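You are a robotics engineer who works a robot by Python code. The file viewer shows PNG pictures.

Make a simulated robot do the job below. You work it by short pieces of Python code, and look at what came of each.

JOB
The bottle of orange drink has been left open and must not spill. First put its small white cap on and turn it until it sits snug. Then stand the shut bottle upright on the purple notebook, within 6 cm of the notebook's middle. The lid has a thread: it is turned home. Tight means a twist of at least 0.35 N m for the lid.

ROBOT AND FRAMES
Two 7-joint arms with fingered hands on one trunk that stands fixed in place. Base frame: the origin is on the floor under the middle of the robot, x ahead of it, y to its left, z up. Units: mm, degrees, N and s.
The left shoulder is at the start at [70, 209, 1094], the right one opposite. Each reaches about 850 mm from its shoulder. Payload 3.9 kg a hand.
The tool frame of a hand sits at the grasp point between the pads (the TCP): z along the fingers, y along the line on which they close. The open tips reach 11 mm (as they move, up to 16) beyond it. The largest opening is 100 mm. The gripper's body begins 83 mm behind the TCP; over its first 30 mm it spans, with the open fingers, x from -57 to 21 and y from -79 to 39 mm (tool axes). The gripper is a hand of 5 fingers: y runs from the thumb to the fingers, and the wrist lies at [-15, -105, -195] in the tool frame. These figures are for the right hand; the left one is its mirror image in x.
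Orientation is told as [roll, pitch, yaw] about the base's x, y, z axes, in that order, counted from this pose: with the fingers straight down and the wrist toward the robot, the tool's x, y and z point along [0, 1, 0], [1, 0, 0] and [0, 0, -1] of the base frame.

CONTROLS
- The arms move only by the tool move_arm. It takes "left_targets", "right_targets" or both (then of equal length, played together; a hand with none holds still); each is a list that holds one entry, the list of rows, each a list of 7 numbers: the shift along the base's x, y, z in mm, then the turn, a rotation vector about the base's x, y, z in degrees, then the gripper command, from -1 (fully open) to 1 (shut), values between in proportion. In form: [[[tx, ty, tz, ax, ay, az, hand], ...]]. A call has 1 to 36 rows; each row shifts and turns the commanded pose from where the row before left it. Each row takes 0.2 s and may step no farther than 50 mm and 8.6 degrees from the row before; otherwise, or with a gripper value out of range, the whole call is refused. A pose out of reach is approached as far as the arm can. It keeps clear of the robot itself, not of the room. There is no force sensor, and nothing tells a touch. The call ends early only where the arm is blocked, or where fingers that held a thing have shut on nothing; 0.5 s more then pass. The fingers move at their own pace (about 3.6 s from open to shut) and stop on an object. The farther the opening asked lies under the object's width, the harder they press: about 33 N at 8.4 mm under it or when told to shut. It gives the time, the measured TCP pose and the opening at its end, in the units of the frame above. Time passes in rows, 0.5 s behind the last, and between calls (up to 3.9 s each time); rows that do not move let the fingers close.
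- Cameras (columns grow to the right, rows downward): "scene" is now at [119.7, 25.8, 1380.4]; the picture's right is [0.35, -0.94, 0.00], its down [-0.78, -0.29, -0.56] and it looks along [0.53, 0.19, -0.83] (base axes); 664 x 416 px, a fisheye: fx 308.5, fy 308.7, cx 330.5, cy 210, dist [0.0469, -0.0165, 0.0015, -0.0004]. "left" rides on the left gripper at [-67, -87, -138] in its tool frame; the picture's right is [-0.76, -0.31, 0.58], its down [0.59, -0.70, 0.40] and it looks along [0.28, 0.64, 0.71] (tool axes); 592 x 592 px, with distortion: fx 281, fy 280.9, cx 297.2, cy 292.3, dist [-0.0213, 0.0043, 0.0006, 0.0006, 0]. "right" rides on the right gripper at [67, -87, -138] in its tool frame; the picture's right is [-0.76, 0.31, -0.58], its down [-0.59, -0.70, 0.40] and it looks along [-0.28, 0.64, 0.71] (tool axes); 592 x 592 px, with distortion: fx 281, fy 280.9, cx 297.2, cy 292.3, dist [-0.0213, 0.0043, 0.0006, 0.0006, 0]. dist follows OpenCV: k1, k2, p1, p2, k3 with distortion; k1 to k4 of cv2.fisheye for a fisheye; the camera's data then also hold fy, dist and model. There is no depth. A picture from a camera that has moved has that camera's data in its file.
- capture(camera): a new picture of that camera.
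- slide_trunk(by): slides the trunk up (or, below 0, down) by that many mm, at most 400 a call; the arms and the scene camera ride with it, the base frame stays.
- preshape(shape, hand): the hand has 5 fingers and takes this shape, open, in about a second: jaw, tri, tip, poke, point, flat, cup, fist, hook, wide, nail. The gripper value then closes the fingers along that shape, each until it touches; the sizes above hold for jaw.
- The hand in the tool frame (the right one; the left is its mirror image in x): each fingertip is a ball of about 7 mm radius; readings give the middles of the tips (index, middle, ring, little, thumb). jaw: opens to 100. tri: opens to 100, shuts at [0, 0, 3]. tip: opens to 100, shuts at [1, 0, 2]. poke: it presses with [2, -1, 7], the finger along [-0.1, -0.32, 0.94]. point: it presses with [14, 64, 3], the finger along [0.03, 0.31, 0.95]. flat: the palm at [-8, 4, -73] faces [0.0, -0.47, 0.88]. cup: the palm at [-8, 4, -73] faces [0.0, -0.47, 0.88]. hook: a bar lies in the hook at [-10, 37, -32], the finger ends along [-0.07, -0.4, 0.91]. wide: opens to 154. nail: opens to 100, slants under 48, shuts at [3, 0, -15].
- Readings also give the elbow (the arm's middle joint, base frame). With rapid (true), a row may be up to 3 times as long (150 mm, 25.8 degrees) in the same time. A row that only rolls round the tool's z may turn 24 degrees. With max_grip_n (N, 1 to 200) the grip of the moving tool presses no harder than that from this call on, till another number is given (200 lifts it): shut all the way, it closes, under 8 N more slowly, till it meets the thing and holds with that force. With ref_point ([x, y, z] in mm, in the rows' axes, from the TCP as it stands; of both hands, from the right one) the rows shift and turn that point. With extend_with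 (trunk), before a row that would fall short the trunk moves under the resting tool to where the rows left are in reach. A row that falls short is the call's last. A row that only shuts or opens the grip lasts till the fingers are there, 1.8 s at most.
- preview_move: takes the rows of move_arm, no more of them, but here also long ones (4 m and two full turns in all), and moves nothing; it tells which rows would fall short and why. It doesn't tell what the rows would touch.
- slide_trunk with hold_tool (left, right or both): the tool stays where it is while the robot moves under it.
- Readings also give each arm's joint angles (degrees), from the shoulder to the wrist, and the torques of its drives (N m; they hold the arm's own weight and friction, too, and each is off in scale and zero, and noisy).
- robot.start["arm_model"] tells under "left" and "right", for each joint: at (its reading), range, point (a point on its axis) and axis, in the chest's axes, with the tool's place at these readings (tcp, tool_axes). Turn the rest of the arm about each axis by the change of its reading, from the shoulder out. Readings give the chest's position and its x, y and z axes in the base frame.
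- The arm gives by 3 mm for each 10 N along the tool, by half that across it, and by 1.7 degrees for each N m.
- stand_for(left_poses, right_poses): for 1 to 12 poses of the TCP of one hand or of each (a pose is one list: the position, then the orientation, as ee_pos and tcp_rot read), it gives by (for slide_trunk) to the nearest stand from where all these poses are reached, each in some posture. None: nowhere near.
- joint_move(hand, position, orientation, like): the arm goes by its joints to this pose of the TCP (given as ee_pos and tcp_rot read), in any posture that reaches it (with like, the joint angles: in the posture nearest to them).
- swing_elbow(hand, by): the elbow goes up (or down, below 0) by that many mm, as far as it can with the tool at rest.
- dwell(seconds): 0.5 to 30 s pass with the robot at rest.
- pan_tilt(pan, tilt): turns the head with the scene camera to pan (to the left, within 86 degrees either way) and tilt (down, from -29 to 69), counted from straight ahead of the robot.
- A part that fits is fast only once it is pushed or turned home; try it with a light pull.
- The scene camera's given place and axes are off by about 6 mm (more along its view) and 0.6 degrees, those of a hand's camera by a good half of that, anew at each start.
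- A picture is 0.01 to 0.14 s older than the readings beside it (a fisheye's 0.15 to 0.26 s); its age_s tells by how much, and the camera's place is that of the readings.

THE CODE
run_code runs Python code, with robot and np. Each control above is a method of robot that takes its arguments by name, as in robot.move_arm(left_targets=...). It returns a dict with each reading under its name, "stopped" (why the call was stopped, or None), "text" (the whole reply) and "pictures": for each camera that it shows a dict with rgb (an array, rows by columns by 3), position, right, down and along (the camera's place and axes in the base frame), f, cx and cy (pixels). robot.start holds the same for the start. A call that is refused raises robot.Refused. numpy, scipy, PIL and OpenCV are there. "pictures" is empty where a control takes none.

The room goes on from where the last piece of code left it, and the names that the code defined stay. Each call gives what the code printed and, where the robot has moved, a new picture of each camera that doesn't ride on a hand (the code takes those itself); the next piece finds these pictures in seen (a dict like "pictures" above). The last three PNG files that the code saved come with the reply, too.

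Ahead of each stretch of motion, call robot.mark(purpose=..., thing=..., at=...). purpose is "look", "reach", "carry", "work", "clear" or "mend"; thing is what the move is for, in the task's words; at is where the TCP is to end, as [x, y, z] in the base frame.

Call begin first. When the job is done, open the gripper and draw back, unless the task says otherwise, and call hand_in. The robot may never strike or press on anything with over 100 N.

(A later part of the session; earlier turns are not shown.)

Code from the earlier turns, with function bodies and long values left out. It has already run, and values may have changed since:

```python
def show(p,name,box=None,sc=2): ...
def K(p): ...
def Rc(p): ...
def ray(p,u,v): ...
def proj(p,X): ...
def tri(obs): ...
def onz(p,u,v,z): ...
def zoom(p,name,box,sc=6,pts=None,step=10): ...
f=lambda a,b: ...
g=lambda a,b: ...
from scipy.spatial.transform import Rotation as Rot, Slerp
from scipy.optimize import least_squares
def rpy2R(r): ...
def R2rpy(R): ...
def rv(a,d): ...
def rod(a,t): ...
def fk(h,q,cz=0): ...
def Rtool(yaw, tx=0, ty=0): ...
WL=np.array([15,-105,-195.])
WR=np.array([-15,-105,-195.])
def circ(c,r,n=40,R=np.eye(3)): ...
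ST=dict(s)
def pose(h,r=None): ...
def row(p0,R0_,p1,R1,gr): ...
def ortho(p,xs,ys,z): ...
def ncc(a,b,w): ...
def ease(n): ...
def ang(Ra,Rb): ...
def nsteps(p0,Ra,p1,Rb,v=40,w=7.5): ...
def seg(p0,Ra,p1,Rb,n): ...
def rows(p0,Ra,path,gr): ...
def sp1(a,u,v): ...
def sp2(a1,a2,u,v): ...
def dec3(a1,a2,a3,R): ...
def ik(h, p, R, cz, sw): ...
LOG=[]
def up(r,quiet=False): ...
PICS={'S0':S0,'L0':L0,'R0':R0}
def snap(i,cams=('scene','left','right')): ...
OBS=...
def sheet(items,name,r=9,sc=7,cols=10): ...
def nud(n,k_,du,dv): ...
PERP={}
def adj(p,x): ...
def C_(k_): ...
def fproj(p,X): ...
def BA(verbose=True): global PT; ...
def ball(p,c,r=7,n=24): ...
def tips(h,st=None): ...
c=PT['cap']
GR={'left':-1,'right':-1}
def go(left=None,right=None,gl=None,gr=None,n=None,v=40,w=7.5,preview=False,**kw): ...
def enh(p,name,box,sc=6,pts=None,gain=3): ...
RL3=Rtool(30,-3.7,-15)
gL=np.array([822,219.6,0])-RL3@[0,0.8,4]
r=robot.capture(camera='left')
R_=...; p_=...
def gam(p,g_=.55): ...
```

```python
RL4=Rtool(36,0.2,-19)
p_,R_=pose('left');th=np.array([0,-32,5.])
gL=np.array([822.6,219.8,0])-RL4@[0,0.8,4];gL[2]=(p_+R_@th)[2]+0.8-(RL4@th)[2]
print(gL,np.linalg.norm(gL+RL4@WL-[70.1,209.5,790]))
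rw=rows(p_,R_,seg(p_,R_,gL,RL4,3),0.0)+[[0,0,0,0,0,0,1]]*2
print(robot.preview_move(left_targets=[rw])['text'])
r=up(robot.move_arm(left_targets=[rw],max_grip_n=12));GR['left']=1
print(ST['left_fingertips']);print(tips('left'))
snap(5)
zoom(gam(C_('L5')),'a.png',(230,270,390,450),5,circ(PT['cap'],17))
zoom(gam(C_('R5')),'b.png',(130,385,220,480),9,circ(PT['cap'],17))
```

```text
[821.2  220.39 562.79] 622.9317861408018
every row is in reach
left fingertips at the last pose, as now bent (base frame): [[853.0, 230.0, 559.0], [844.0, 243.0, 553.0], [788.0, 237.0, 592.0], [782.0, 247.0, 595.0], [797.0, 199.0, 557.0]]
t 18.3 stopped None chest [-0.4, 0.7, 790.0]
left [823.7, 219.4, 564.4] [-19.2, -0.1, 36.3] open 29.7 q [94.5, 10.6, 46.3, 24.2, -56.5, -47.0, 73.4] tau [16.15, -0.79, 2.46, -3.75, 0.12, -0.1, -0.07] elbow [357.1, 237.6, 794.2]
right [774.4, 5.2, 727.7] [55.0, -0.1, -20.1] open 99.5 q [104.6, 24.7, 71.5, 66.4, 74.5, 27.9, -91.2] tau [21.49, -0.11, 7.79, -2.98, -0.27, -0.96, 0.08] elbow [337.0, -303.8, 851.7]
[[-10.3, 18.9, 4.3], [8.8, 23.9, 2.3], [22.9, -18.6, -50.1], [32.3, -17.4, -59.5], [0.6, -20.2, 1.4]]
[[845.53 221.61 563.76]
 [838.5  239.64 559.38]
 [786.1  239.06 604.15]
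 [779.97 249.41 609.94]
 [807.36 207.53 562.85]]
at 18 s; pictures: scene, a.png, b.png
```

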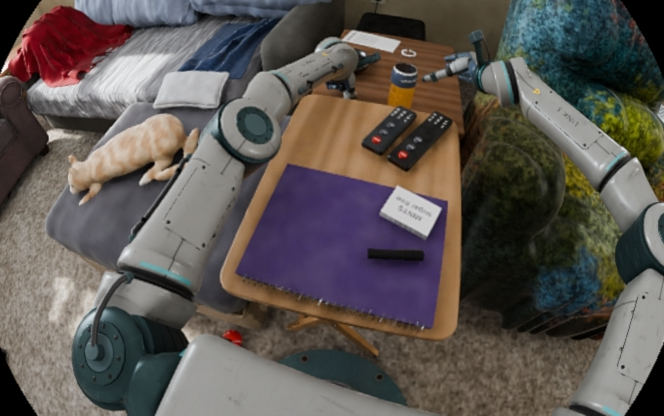

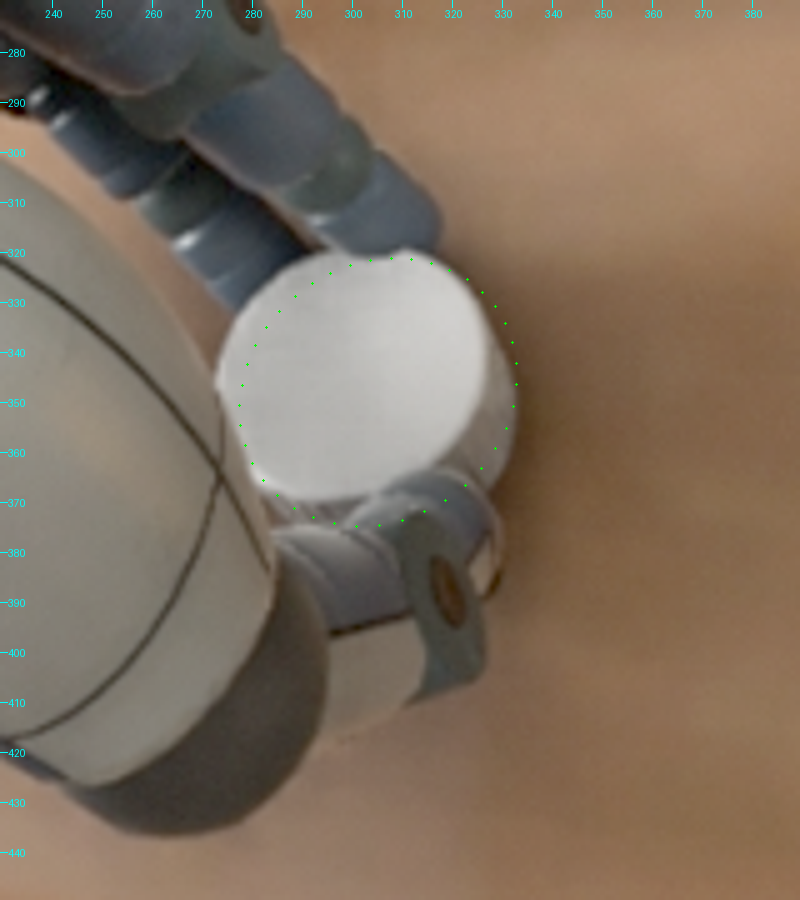

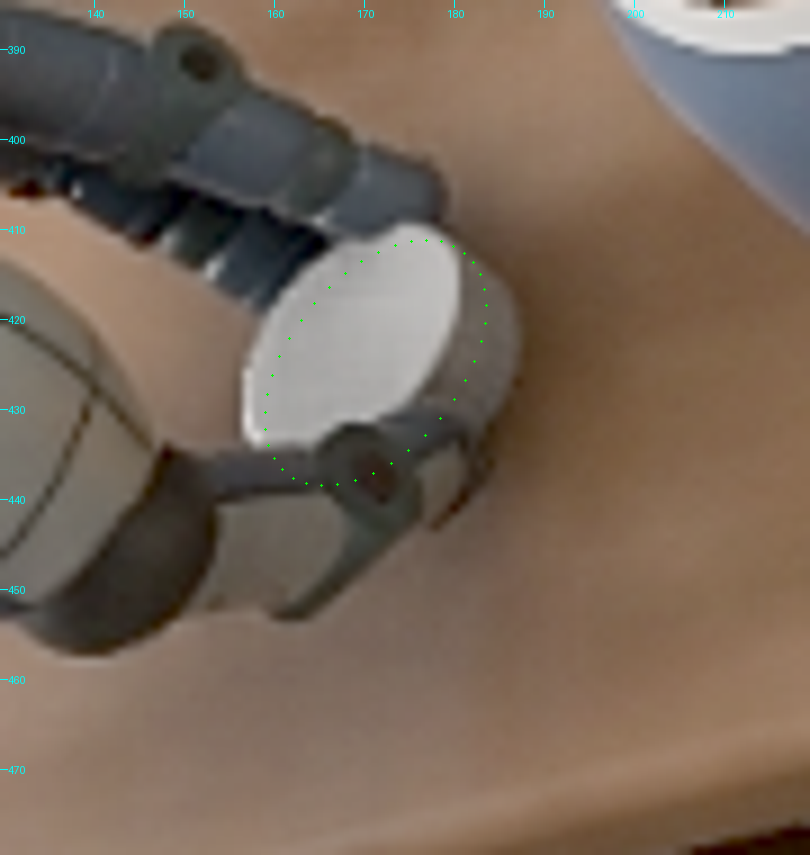

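```python
RR2=Rtool(-20,0,53)
gR=np.array([811,81.3,644.])-RR2@[-8,0,-1];print(gR,gR+RR2@WR,np.linalg.norm(gR+RR2@WR-[70,-208,790]))
robot.mark(purpose='reach',thing='bottle of orange drink',at=gR.tolist())
pl,Rl=pose('left');pr,Rr=pose('right');n=9
Lp=[(pl+np.array([-15*e*e,15*e*e,130*e]),Rl) for e in ease(n)]
Rp=seg(pr,Rr,gR,RR2,n)
a=dict(left_targets=[rows(pl,Rl,Lp,1)],right_targets=[rows(pr,Rr,Rp,-1)])
t=robot.preview_move(**a)['text'];print(t)
if t.startswith('every'):
    up(robot.move_arm(**a));print(ST['left_fingertips'])
    snap(6)
    show(gam(PICS['L6'],.8),'a.png',None,1.5);zoom(gam(C_('R6'),.8),'b.png',(0,130,450,560),2,np.vstack([circ([811,81.3,648],31),circ([811,81.3,729],17.3)]),step=20)
```

```text
[812.92  86.57 649.79] [657.9  -32.34 755.16] 614.5712037670866
every row is in reach
left fingertips at the last pose, as now bent (base frame): [[829.0, 236.0, 690.0], [822.0, 254.0, 685.0], [770.0, 253.0, 730.0], [764.0, 263.0, 736.0], [791.0, 222.0, 688.0]]
right fingertips at the last pose, as now bent (base frame): [[865.0, 72.0, 653.0], [865.0, 64.0, 637.0], [860.0, 52.0, 626.0], [848.0, 29.0, 627.0], [759.0, 109.0, 646.0]]
t 20.5 stopped None chest [-0.9, 0.1, 789.7]
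left [805.1, 234.8, 691.3] [-19.0, 0.1, 36.1] open 30.7 q [110.2, 18.2, 50.4, 37.2, -56.7, -59.1, 77.2] tau [18.4, -1.44, 5.22, -6.41, -0.24, 0.36, -0.1] elbow [341.7, 278.1, 870.1]
right [810.8, 85.8, 648.8] [53.1, 0.0, -19.9] open 99.5 q [91.6, 1.6, 74.9, 35.4, 82.7, 25.6, -104.7] tau [23.51, 0.66, 4.73, -2.36, -0.23, -1.06, 0.09] elbow [358.0, -186.9, 790.7]
[[-8.9, 18.8, 4.7], [8.8, 23.9, 2.3], [23.0, -19.8, -54.5], [31.7, -16.7, -62.9], [0.6, -22.2, 3.3]]
at 20 s; pictures: scene, a.png, b.png
```

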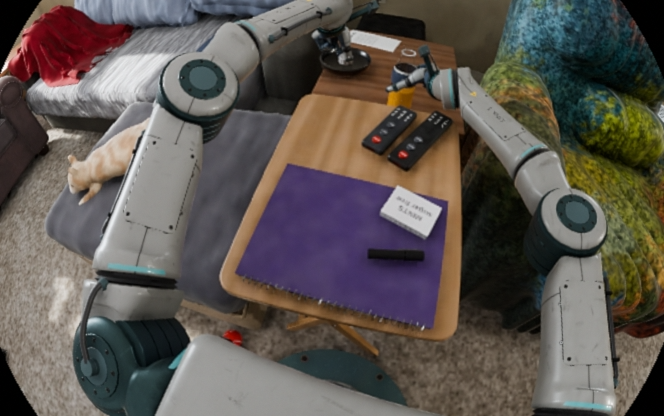

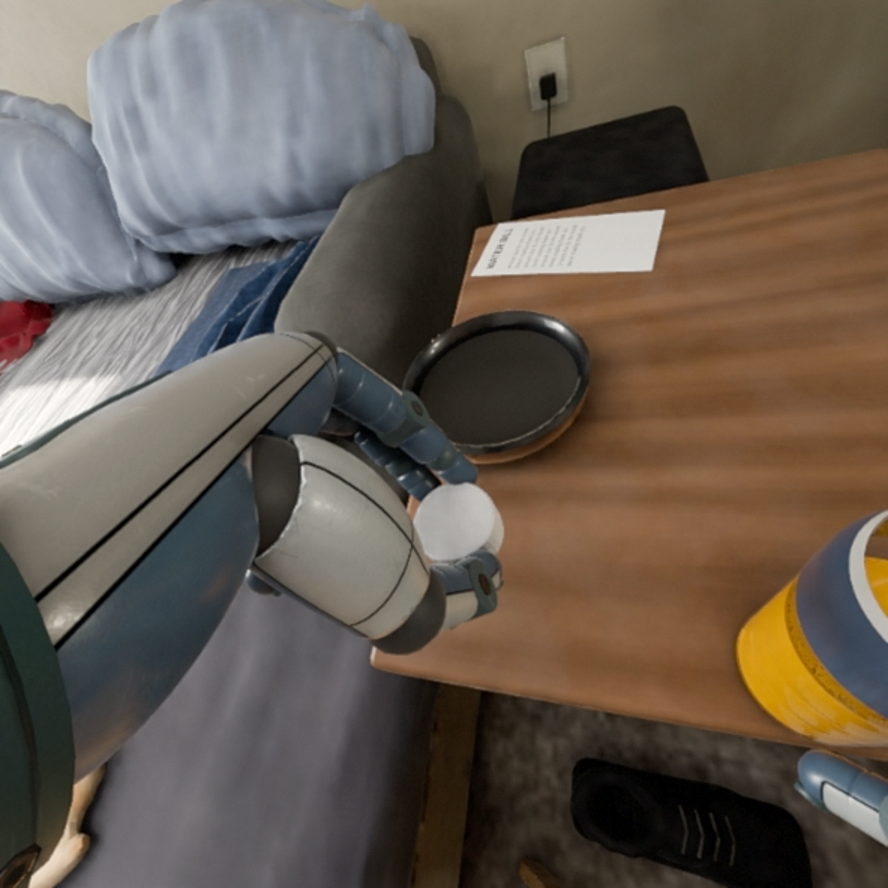

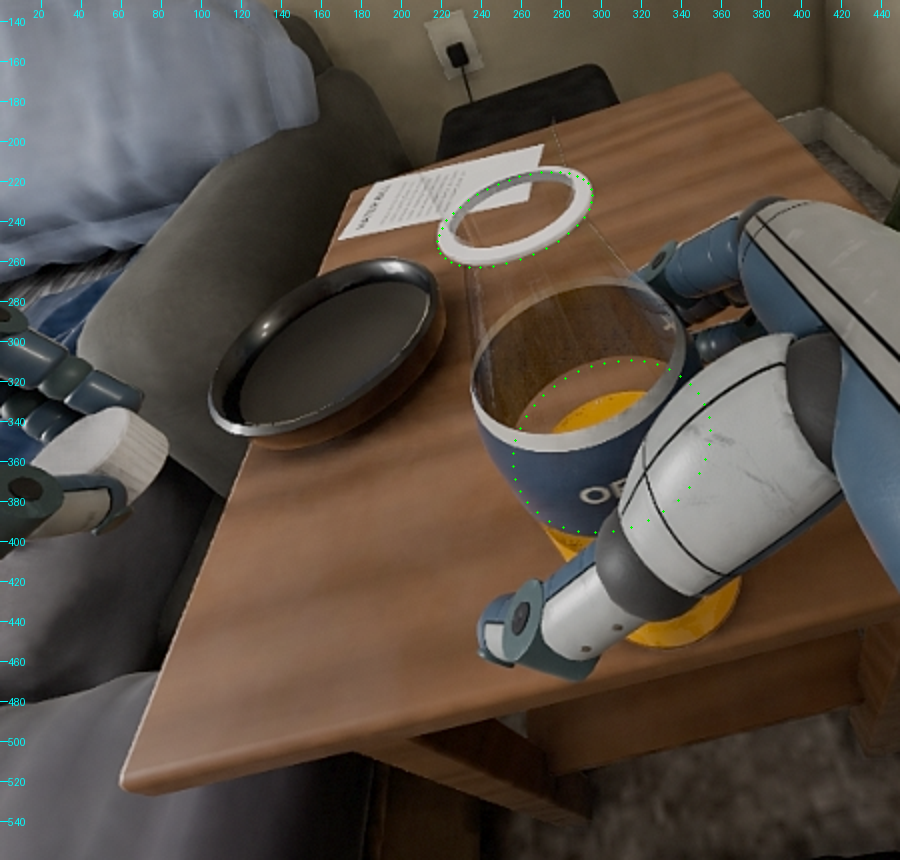

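```python
r=up(robot.move_arm(right_targets=[[[1,0,0,0,0,0,1],[0,0,0,0,0,0,1],[0,0,0,0,0,0,1]]],max_grip_n=28));GR['right']=1
print(ST['right_fingertips']);print(tips('right')-[811,81.3,644]);print(ST['left_fingertips'])
snap(7)
zoom(gam(C_('R7'),.8),'b.png',(180,170,420,470),3,np.vstack([circ([811,81.3,648],31),circ([811,81.3,729],17.3),circ([811,81.3,548],31)]),step=20)
zoom(gam(C_('L7'),.8),'a.png',(255,295,355,405),8)
zoom(gam(C_('R7'),.8),'c.png',(0,300,100,410),8)
```

```text
t 21.5 stopped None chest [-0.8, 0.1, 789.7]
left [805.2, 233.5, 689.4] [-19.0, 0.1, 36.1] open 30.7 q [110.2, 18.2, 50.5, 37.1, -56.7, -59.1, 77.2] tau [18.78, -1.49, 4.89, -6.14, -0.33, 0.45, -0.05] elbow [341.7, 278.1, 870.1]
right [813.8, 85.9, 647.7] [53.0, 0.0, -20.1] open 79.0 q [91.2, 0.8, 75.6, 33.6, 83.7, 25.8, -106.7] tau [23.57, 0.44, 4.65, -2.1, -0.19, -1.02, 0.1] elbow [361.6, -184.5, 789.2]
[[5.5, 46.7, 1.6], [-11.0, 42.7, 3.7], [-26.6, 45.4, 1.0], [-42.4, 44.2, -15.9], [0.4, -45.1, 3.6]]
[[ 48.23  -7.14   7.13]
 [ 41.64 -13.52  -7.31]
 [ 40.21 -25.29 -18.15]
 [ 31.17 -46.48 -20.59]
 [-38.48  23.03   1.85]]
[[-8.9, 18.8, 4.7], [8.8, 23.9, 2.3], [23.0, -19.8, -54.5], [31.7, -16.7, -62.9], [0.6, -22.2, 3.3]]
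at 22 s; pictures: scene, b.png, a.png, c.png
```

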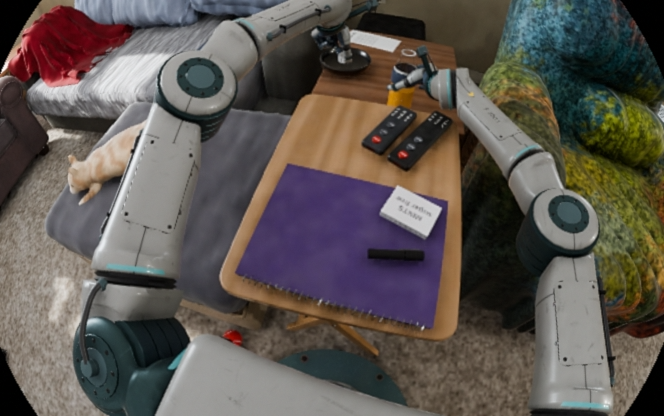

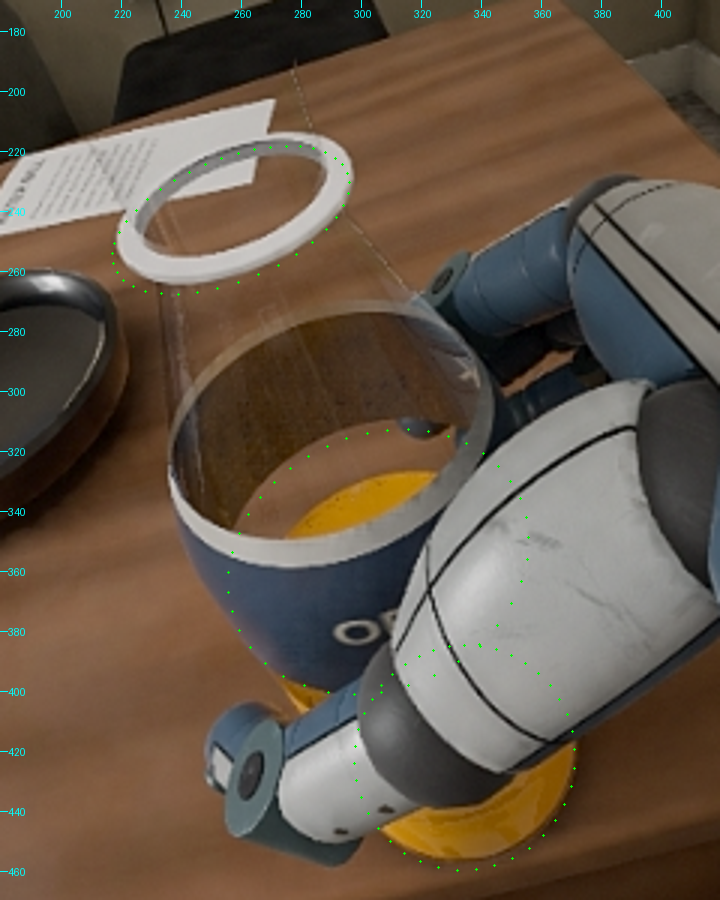

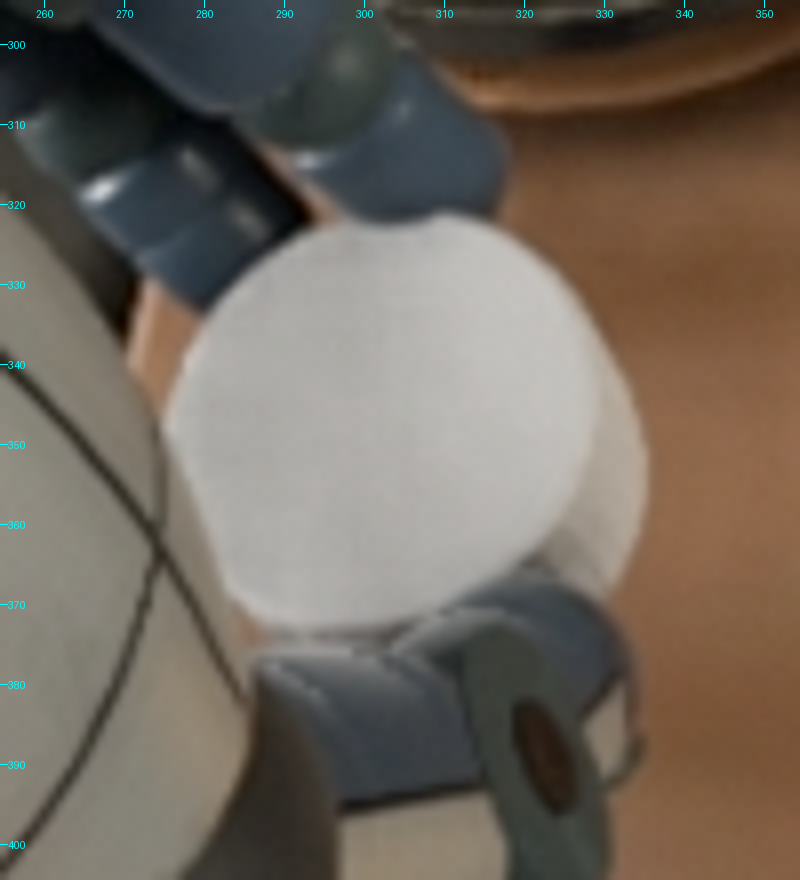

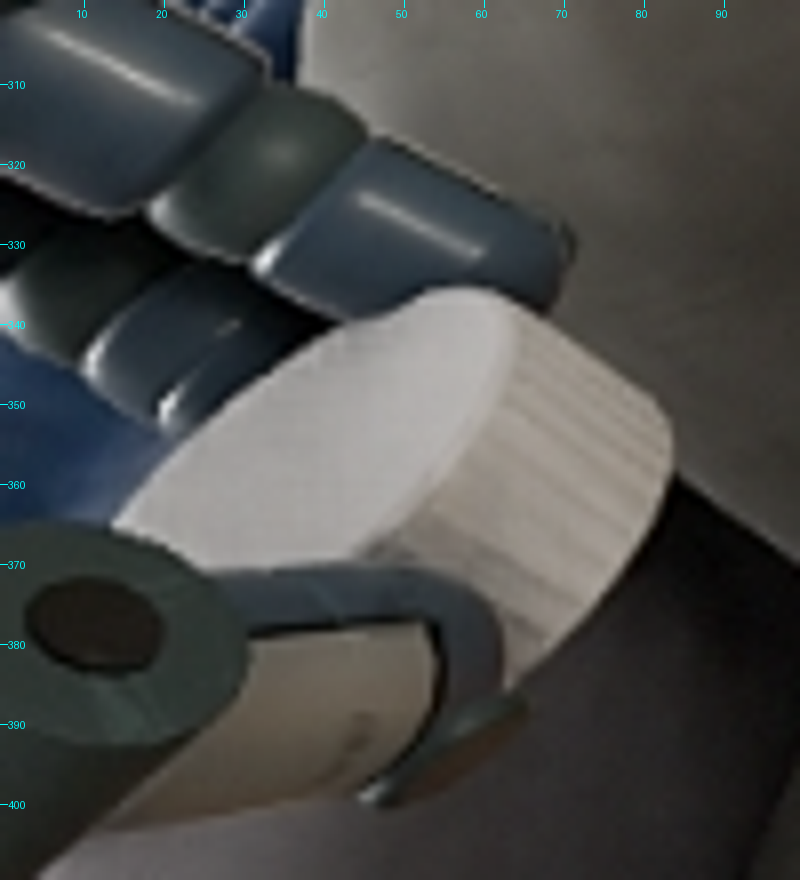

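```python
def Rn(a,b): return Rot.from_rotvec(np.radians([a,b,0])).as_matrix()
def pdist(uv,poly):
    a=poly;b_=np.roll(poly,-1,0);d=b_-a
    t=np.clip(((uv[:,None]-a)*d).sum(-1)/(d*d).sum(-1),0,1);e=uv[:,None]-(a+t[...,None]*d);n=np.linalg.norm(e,axis=-1);j=n.argmin(1);i=np.arange(len(uv))
    return n[i,j]*np.sign(d[j,0]*e[i,j,1]-d[j,1]*e[i,j,0])
def Z2(box,sc,pts): return np.array(pts,float)/sc-.5+np.array(box[:2])
def fitcap(obs,x0):
    # obs: (pic, 0 top / 1 bottom, pixels)
    def res(x):
        R=Rn(x[3],x[4]);r=[pdist(uv,fproj(p,circ(x[:3]-w*x[6]*R[:,2],x[5],120,R))) for p,w,uv in obs]
        return np.r_[np.concatenate(r)/.5,(x[5]-16.8)/.3,(x[6]-15.5)/1]
    o=least_squares(res,np.r_[x0,0,0,16.8,15.5]);print('cap',o.x,'rms',np.sqrt((o.fun**2).mean())*.5,'sd',np.sqrt(np.diag(np.linalg.inv(o.jac.T@o.jac))));return o.x
bL=(255,295);bR=(0,300)
o7=[(C_('L7'),0,Z2(bL,8,[(165,415),(185,360),(215,305),(260,258),(310,230),(450,214),(500,227),(550,265),(585,325),(597,400),(580,470),(540,535),(450,600),(380,622),(300,627),(255,615)])),
(C_('L7'),1,Z2(bL,8,[(625,375),(645,435),(647,490),(632,550),(612,590)])),
(C_('R7'),0,Z2(bR,8,[(120,513),(170,455),(240,390),(320,333),(440,291),(480,288),(512,305),(517,345),(490,410),(440,475),(370,540)])),
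(C_('R7'),1,Z2(bR,8,[(660,405),(675,450),(662,515),(620,580),(560,645),(520,680)]))]
x=fitcap(o7,[805,235,692]);fitcap(o7[:2],[805,235,692]);fitcap(o7[2:],[805,235,692])
p_,R_=pose('left');print('in tool',R_.T@(x[:3]-p_),R_.T@Rn(*x[3:5])[:,2]);print((tips('left')-x[:3])@Rn(*x[3:5]))
r=up(robot.move_arm(right_targets=[[[0,0,0,0,0,0,1]]*5]))
print(ST['right_fingertips']);print(tips('right')-[811,81.3,644]);print(ST['left_fingertips'])
snap(8)
zoom(gam(C_('R8'),.8),'b.png',(180,170,420,470),3,np.vstack([circ([811,81.3,648],31),circ([811,81.3,729],17.3),circ([811,81.3,548],31)]),step=20)
zoom(gam(C_('L8'),.8),'a.png',(250,280,592,592),3,np.vstack([circ([811,81.3,648],31),circ([811,81.3,548],31)]),step=20)
```

```text
cap [806.61 234.62 691.28  -1.44  -1.26  17.06  15.45] rms 1.4416951208547935 sd [0.1  0.15 0.16 0.37 0.62 0.09 0.18]
cap [805.6  234.91 691.16  -3.37   0.7   16.85  14.92] rms 0.3198950937196393 sd [1.04 1.13 2.67 0.8  1.24 0.29 0.67]
cap [810.85 237.55 689.84  -0.08  -0.89  16.74  16.16] rms 0.2476446288527869 sd [3.47 5.63 2.97 0.85 0.79 0.29 0.67]
in tool [-0.54  1.8  -1.8 ] [-0.29 -0.   -0.96]
[[ 19.56   2.01  -3.84]
 [ 13.28  19.24  -6.77]
 [-39.67  18.08  43.55]
 [-43.5   28.64  49.01]
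 [-19.16 -14.49  -5.1 ]]
t 23.2 stopped None chest [-0.8, 0.1, 789.7]
left [805.2, 233.5, 689.4] [-19.0, 0.1, 36.1] open 30.7 q [110.2, 18.2, 50.5, 37.1, -56.7, -59.1, 77.2] tau [19.04, -1.22, 4.84, -6.26, -0.35, 0.45, -0.07] elbow [341.7, 278.1, 870.1]
right [813.8, 85.6, 647.7] [53.0, 0.0, -20.1] open 47.4 q [91.2, 0.8, 75.6, 33.7, 83.7, 25.9, -106.9] tau [23.25, -0.25, 4.62, -1.87, -0.08, -0.85, 0.05] elbow [361.6, -184.5, 789.2]
[[5.5, 30.0, 3.5], [-11.2, 30.8, 4.6], [-27.8, 31.2, 0.3], [-43.6, 27.3, -10.9], [0.9, -37.1, 3.9]]
[[ 33.07  -0.28   5.99]
 [ 30.67  -9.16  -8.01]
 [ 26.43 -21.91 -18.68]
 [ 16.43 -37.9  -24.56]
 [-30.78  20.48   2.07]]
[[-8.9, 18.8, 4.7], [8.8, 23.9, 2.3], [23.0, -19.8, -54.5], [31.7, -16.7, -62.9], [0.6, -22.2, 3.3]]
at 23 s; pictures: scene, b.png, a.png
```

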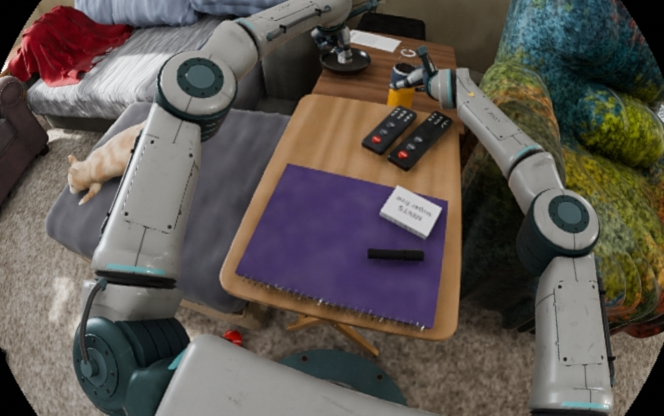

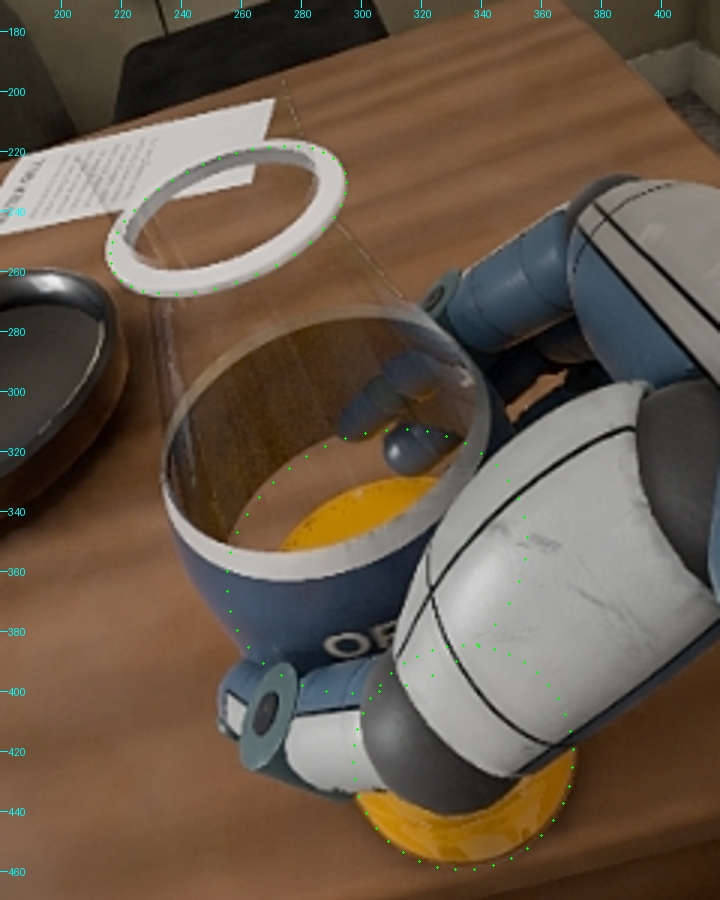

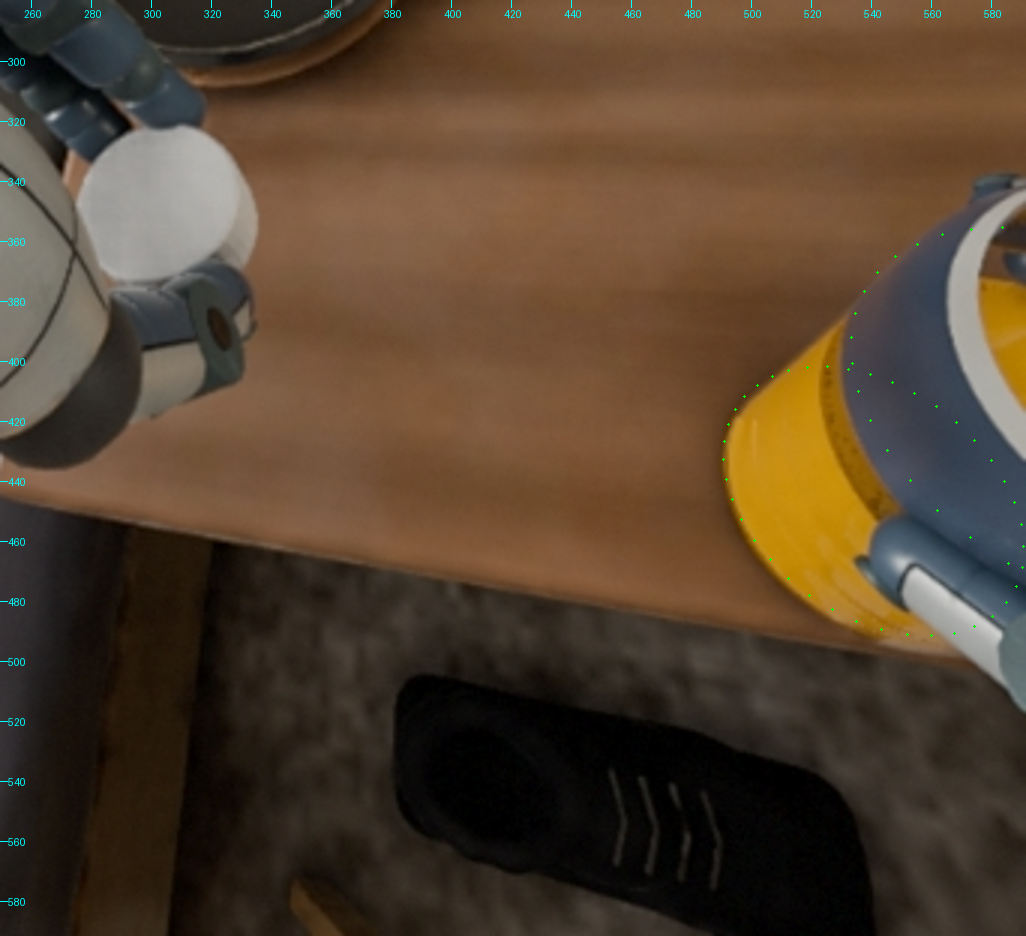

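```python
pl,Rl=pose('left');pr,Rr=pose('right')
ringT=Rr.T@(np.array([809.5,82,729])-pr);print(ringT)
def trial(B,cz,psi,y0=36,tot=360):
    B=np.array(B,float)-[0,0,cz-790]   # ring place
    RS=Rtool(psi-90,0,53);RL=Rtool(y0,0,-19)
    Lp=[(B+[0,0,70],RL),(B+[0,0,20],RL)]+[(B+[0,0,20],rv([0,0,1],-15*i)@RL) for i in range(1,tot//15+1)]
    Rp=[(B-RS@ringT,RS)]*len(Lp)
    t=robot.preview_move(left_targets=[rows(pl,Rl,Lp,1)],right_targets=[rows(pr,Rr,Rp,1)])['text']
    print(B+[0,0,cz-790],cz,psi,y0,[l[:260] for l in t.split('\n') if 'fingertips' not in l])
for B,cz in (((520,150,890),1090),((480,150,890),1090),((540,180,890),1000),((440,110,890),1090),((500,150,890),1180)):
    trial(B,cz,100)
for sw in (40,60):
    for yaw in range(96,-331,-30):
        print(sw,yaw,[q.round().astype(int).tolist() for q,_ in ik('left',[500,150,910],Rtool(yaw,0,-19),1090,sw) if abs(q[1])<90 and q[5]<0])
```

```text
[ 62.01  -2.8  -52.81]
[520. 150. 890.] 1090 100 36 ['left hand would fall short: row 25, 26 (row 25: joint 6, 7 at its end (1 is at the shoulder); short by 1.0 mm and 8.0 degrees; another posture of the arm reaches the last pose; with extend_with the robot looks for a place from which the rows are in reach)']
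[480. 150. 890.] 1090 100 36 ['left hand would fall short: row 25, 26 (row 25: joint 6, 7 at its end (1 is at the shoulder); short by 1.0 mm and 3.0 degrees; another posture of the arm reaches the last pose; with extend_with the robot looks for a place from which the rows are in reach)']
[540. 180. 890.] 1000 100 36 ['left hand would fall short: row 14, 15, 16, 17, 25, 26 (row 14: joint 6 at its end (1 is at the shoulder); short by 1.0 mm and 4.0 degrees; another posture of the arm reaches the last pose; with extend_with the robot looks for a place from which the rows are i']
[440. 110. 890.] 1090 100 36 ['left hand would fall short: row 26 (row 26: joint 6, 7 at its end (1 is at the shoulder); short by 2.0 mm and 9.0 degrees; another posture of the arm reaches the last pose; with extend_with the robot looks for a place from which the rows are in reach)']
[500. 150. 890.] 1180 100 36 ['every row is in reach']
40 96 [[135, 18, 43, 112, -47, -104, -152]]
40 66 []
40 36 [[153, 34, 25, 133, -98, -56, 153]]
40 6 [[160, 38, 12, 131, -107, -24, 111]]
40 -24 [[156, 40, 9, 119, -10, -18, -16]]
40 -54 [[144, 38, 16, 103, 14, -48, -46]]
40 -84 [[131, 33, 25, 86, 20, -78, -55]]
40 -114 [[121, 24, 33, 71, 25, -105, -62]]
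40 -144 [[117, 16, 38, 63, 25, -126, -70]]
40 -174 [[117, 11, 41, 66, 18, -136, -84]]
40 -204 [[122, 10, 43, 78, 0, -132, -105]]
40 -234 [[128, 12, 44, 95, -23, -120, -129]]
40 -264 [[135, 18, 43, 112, -47, -104, -152]]
40 -294 []
40 -324 [[153, 34, 25, 133, -98, -56, 153]]
60 96 [[120, 29, 59, 112, -48, -127, -139]]
60 66 []
60 36 [[140, 51, 39, 133, -98, -75, 150]]
60 6 [[151, 57, 24, 131, -101, -42, 102]]
60 -24 [[148, 58, 23, 119, -53, -30, 23]]
60 -54 [[134, 53, 34, 103, -14, -52, -24]]
60 -84 [[121, 45, 46, 86, 1, -81, -41]]
60 -114 [[112, 33, 53, 71, 10, -110, -49]]
60 -144 [[108, 23, 57, 63, 15, -134, -56]]
60 -174 [[108, 18, 59, 66, 14, -149, -65]]
60 -204 [[111, 18, 60, 78, 0, -151, -84]]
60 -234 [[115, 22, 60, 95, -22, -142, -110]]
60 -264 [[120, 29, 59, 112, -48, -127, -139]]
60 -294 []
60 -324 [[140, 51, 39, 133, -98, -75, 150]]
at 23 s; pictures: scene
```

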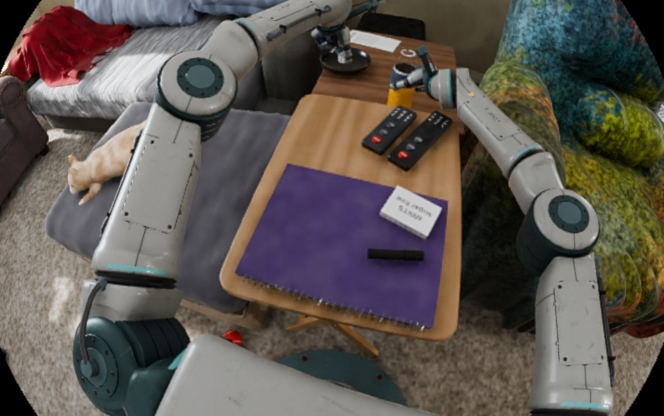

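```python
robot.mark(purpose='carry',thing='bottle of orange drink',at=[502,170,792])
up(robot.slide_trunk(by=360))
print(ST['right_fingertips']);print(ST['left_fingertips'])
snap(9)
pr,Rr=pose('right');rg=pr+Rr@ringT
zoom(gam(C_('R9'),.8),'b.png',(180,170,420,470),4,None,step=20)
zoom(gam(C_('L9'),.8),'a.png',(250,280,592,592),3,np.vstack([circ(rg-[0,0,81],31),circ(rg-[0,0,181],31)]),step=20)
```

```text
t 28.7 stopped None chest [0.5, -0.2, 1148.9]
left [807.0, 234.1, 1049.2] [-18.9, 0.2, 36.1] open 28.0 q [110.0, 18.3, 51.0, 37.2, -57.2, -59.3, 77.3] tau [19.61, -0.96, 5.38, -6.46, -0.27, 0.36, -0.12] elbow [340.8, 278.5, 1227.8]
right [813.4, 87.8, 1006.7] [53.1, 0.2, -20.2] open 45.0 q [91.1, 0.7, 75.5, 33.7, 83.6, 25.7, -106.5] tau [25.95, 0.39, 5.52, -2.57, -0.09, -1.33, 0.14] elbow [357.5, -182.4, 1145.4]
[[5.5, 30.0, 3.5], [-10.5, 31.8, 4.4], [-27.7, 32.2, 0.5], [-43.4, 25.8, -11.5], [-0.9, -36.3, 4.5]]
[[-9.7, 17.7, 3.0], [8.8, 23.9, 2.3], [23.0, -18.9, -53.3], [32.0, -17.0, -62.0], [0.6, -22.2, 3.3]]
at 29 s; pictures: scene, b.png, a.png
```

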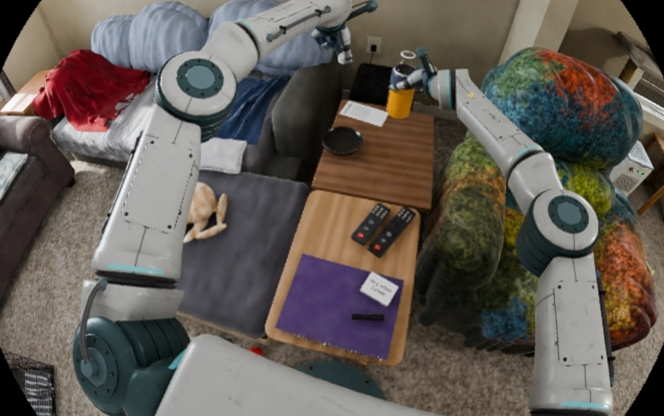

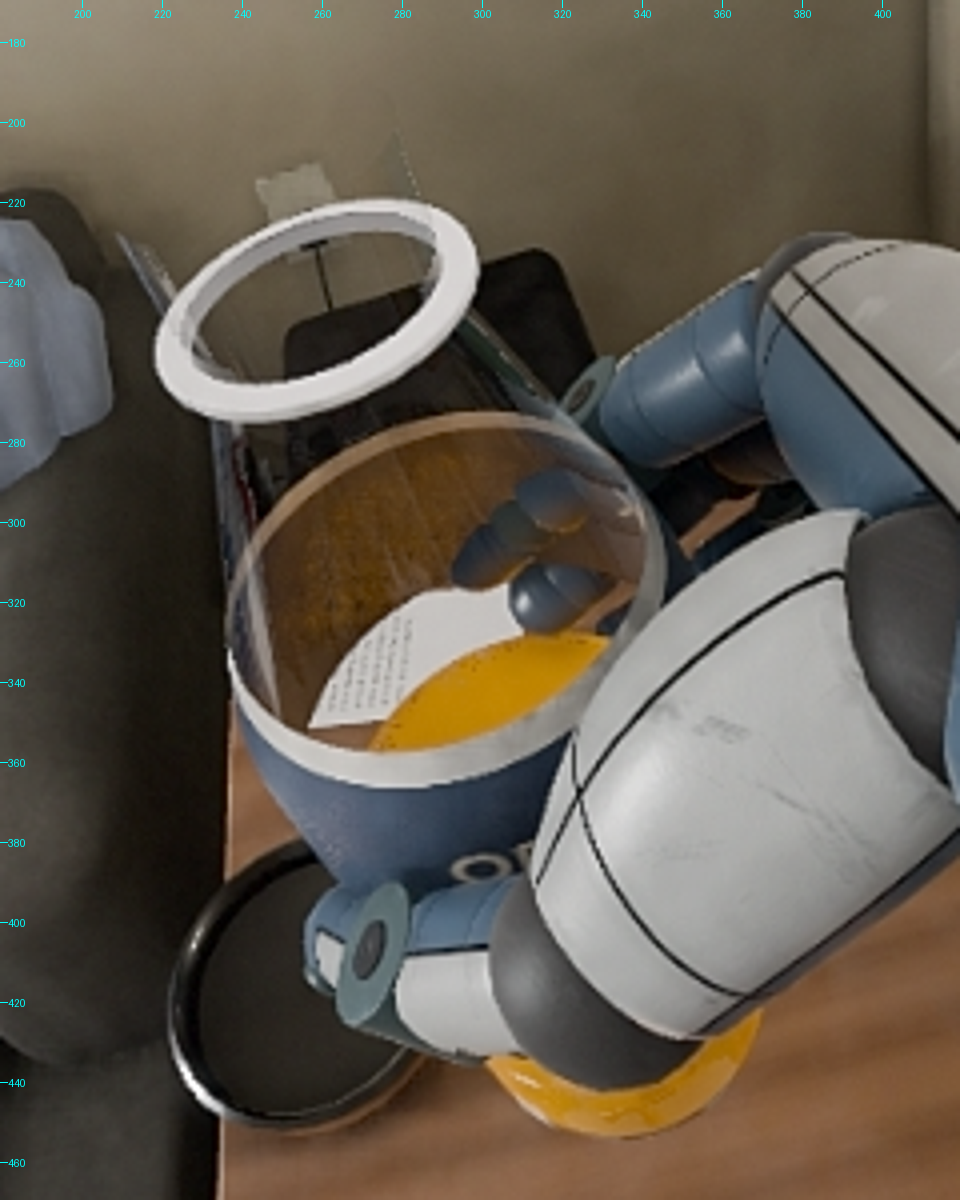

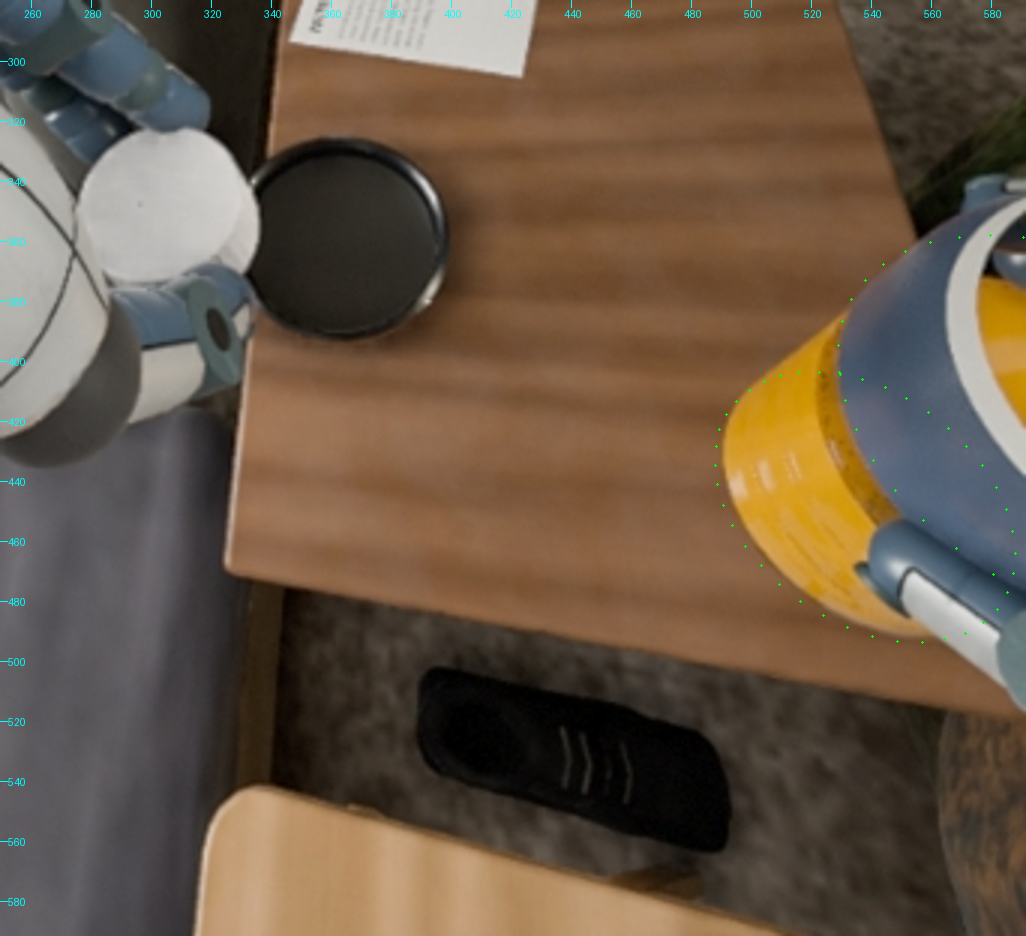

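```python
B=np.array([495,160,875.])
RS=Rtool(-10,0,53);RL=Rtool(36,0,-19)
pl,Rl=pose('left');pr,Rr=pose('right');n=16
tl=B+[-16,24,62];tr=B-RS@ringT
robot.mark(purpose='carry',thing='small white cap to the bottle of orange drink',at=(B+[0,0,20]).tolist())
a=dict(left_targets=[rows(pl,Rl,seg(pl,Rl,tl,RL,n),1)],right_targets=[rows(pr,Rr,seg(pr,Rr,tr,RS,n),1)])
print(np.array([l[0]-(r_[0]+r_[1]@ringT) for l,r_ in zip(seg(pl,Rl,tl,RL,n),seg(pr,Rr,tr,RS,n))])[::2])
t=robot.preview_move(**a)['text'];print(t)
if t.startswith('every'):
    up(robot.move_arm(**a));print(ST['left_fingertips'],ST['right_fingertips'])
    snap(10)
    zoom(gam(C_('R10'),.8),'b.png',(100,90,380,470),3,None,step=20)
    zoom(gam(C_('L10'),.8),'a.png',(260,290,460,450),5,None)
```

```text
[[ -2.71 146.45 -35.86]
 [ -4.03 134.29 -26.14]
 [ -5.86 117.32 -12.58]
 [ -8.02  97.48   3.28]
 [-10.27  76.67  19.92]
 [-12.43  56.82  35.78]
 [-14.28  39.85  49.34]
 [-15.6   27.68  59.06]]
every row is in reach
left fingertips at the last pose, as now bent (base frame): [[498.0, 186.0, 937.0], [493.0, 204.0, 933.0], [440.0, 205.0, 982.0], [435.0, 215.0, 986.0], [460.0, 169.0, 935.0]]
right fingertips at the last pose, as now bent (base frame): [[529.0, 165.0, 797.0], [529.0, 155.0, 784.0], [527.0, 142.0, 773.0], [518.0, 126.0, 768.0], [463.0, 173.0, 792.0]]
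t 32.3 stopped None chest [0.3, 0.5, 1149.7]
left [478.5, 181.6, 936.2] [-19.0, 0.1, 36.1] open 24.7 q [150.4, 46.9, 20.6, 138.5, -109.0, -63.0, 154.1] tau [9.89, -4.97, 6.95, -3.65, -0.62, -0.25, -0.08] elbow [194.1, 411.8, 1312.7]
right [497.6, 163.1, 795.4] [52.8, -0.2, -9.7] open 45.1 q [69.2, 21.0, 69.8, 99.9, -20.9, 53.8, -34.9] tau [17.22, -1.53, 9.01, 3.06, -1.02, -0.31, 0.11] elbow [326.9, -285.6, 1040.9]
[[-9.7, 17.7, 3.0], [8.5, 21.1, 3.1], [23.1, -18.8, -54.1], [32.4, -17.7, -63.1], [-0.2, -20.5, 2.8]] [[5.0, 31.3, 4.3], [-11.8, 31.6, 4.3], [-27.5, 31.8, 1.2], [-43.4, 25.8, -11.5], [-0.4, -35.5, 3.8]]
at 32 s; pictures: scene, b.png, a.png
```

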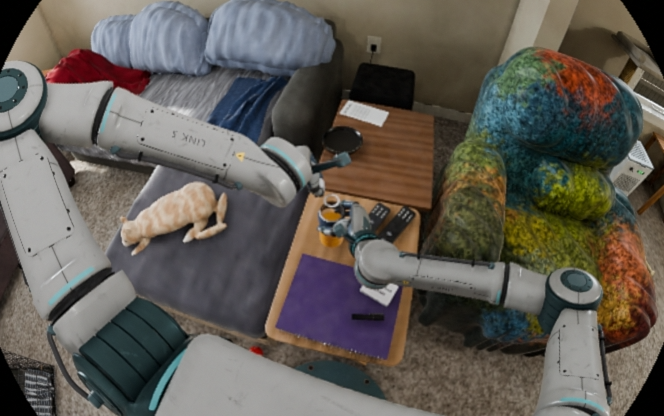

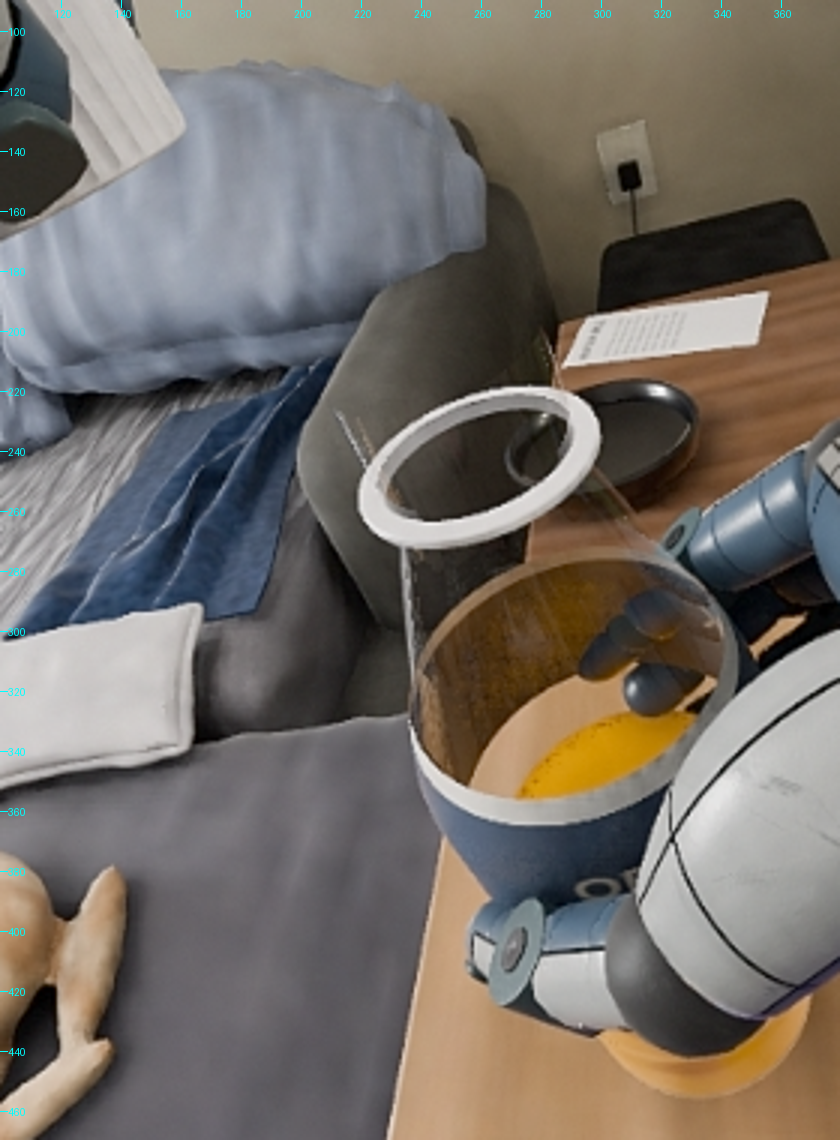

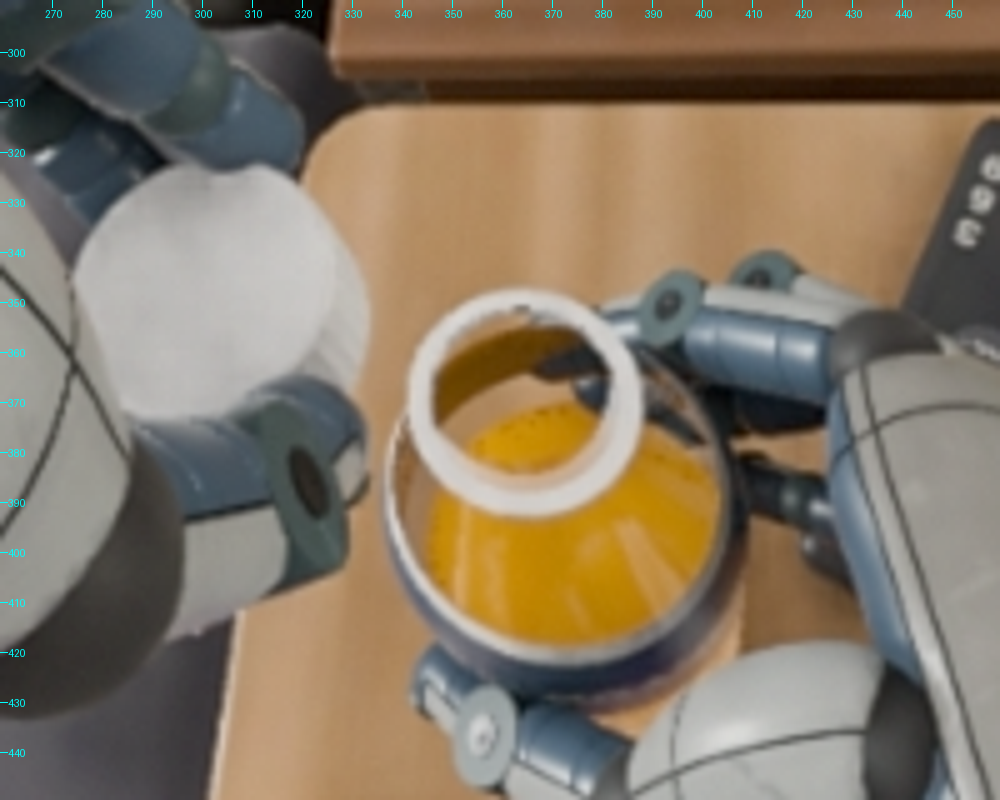

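```python
zoom(gam(C_('R10'),1),'a.png',(0,0,200,240),4,None)
zoom(gam(C_('R10'),1),'b.png',(200,180,320,290),8,None)
q=dict(C_('L10'));q['rgb']=np.clip((q['rgb'].astype(float)-110)*2.4,0,255).astype(np.uint8)
zoom(q,'c.png',(265,312,395,402),8,None)
```

```text
at 32 s; pictures: a.png, b.png, c.png
```

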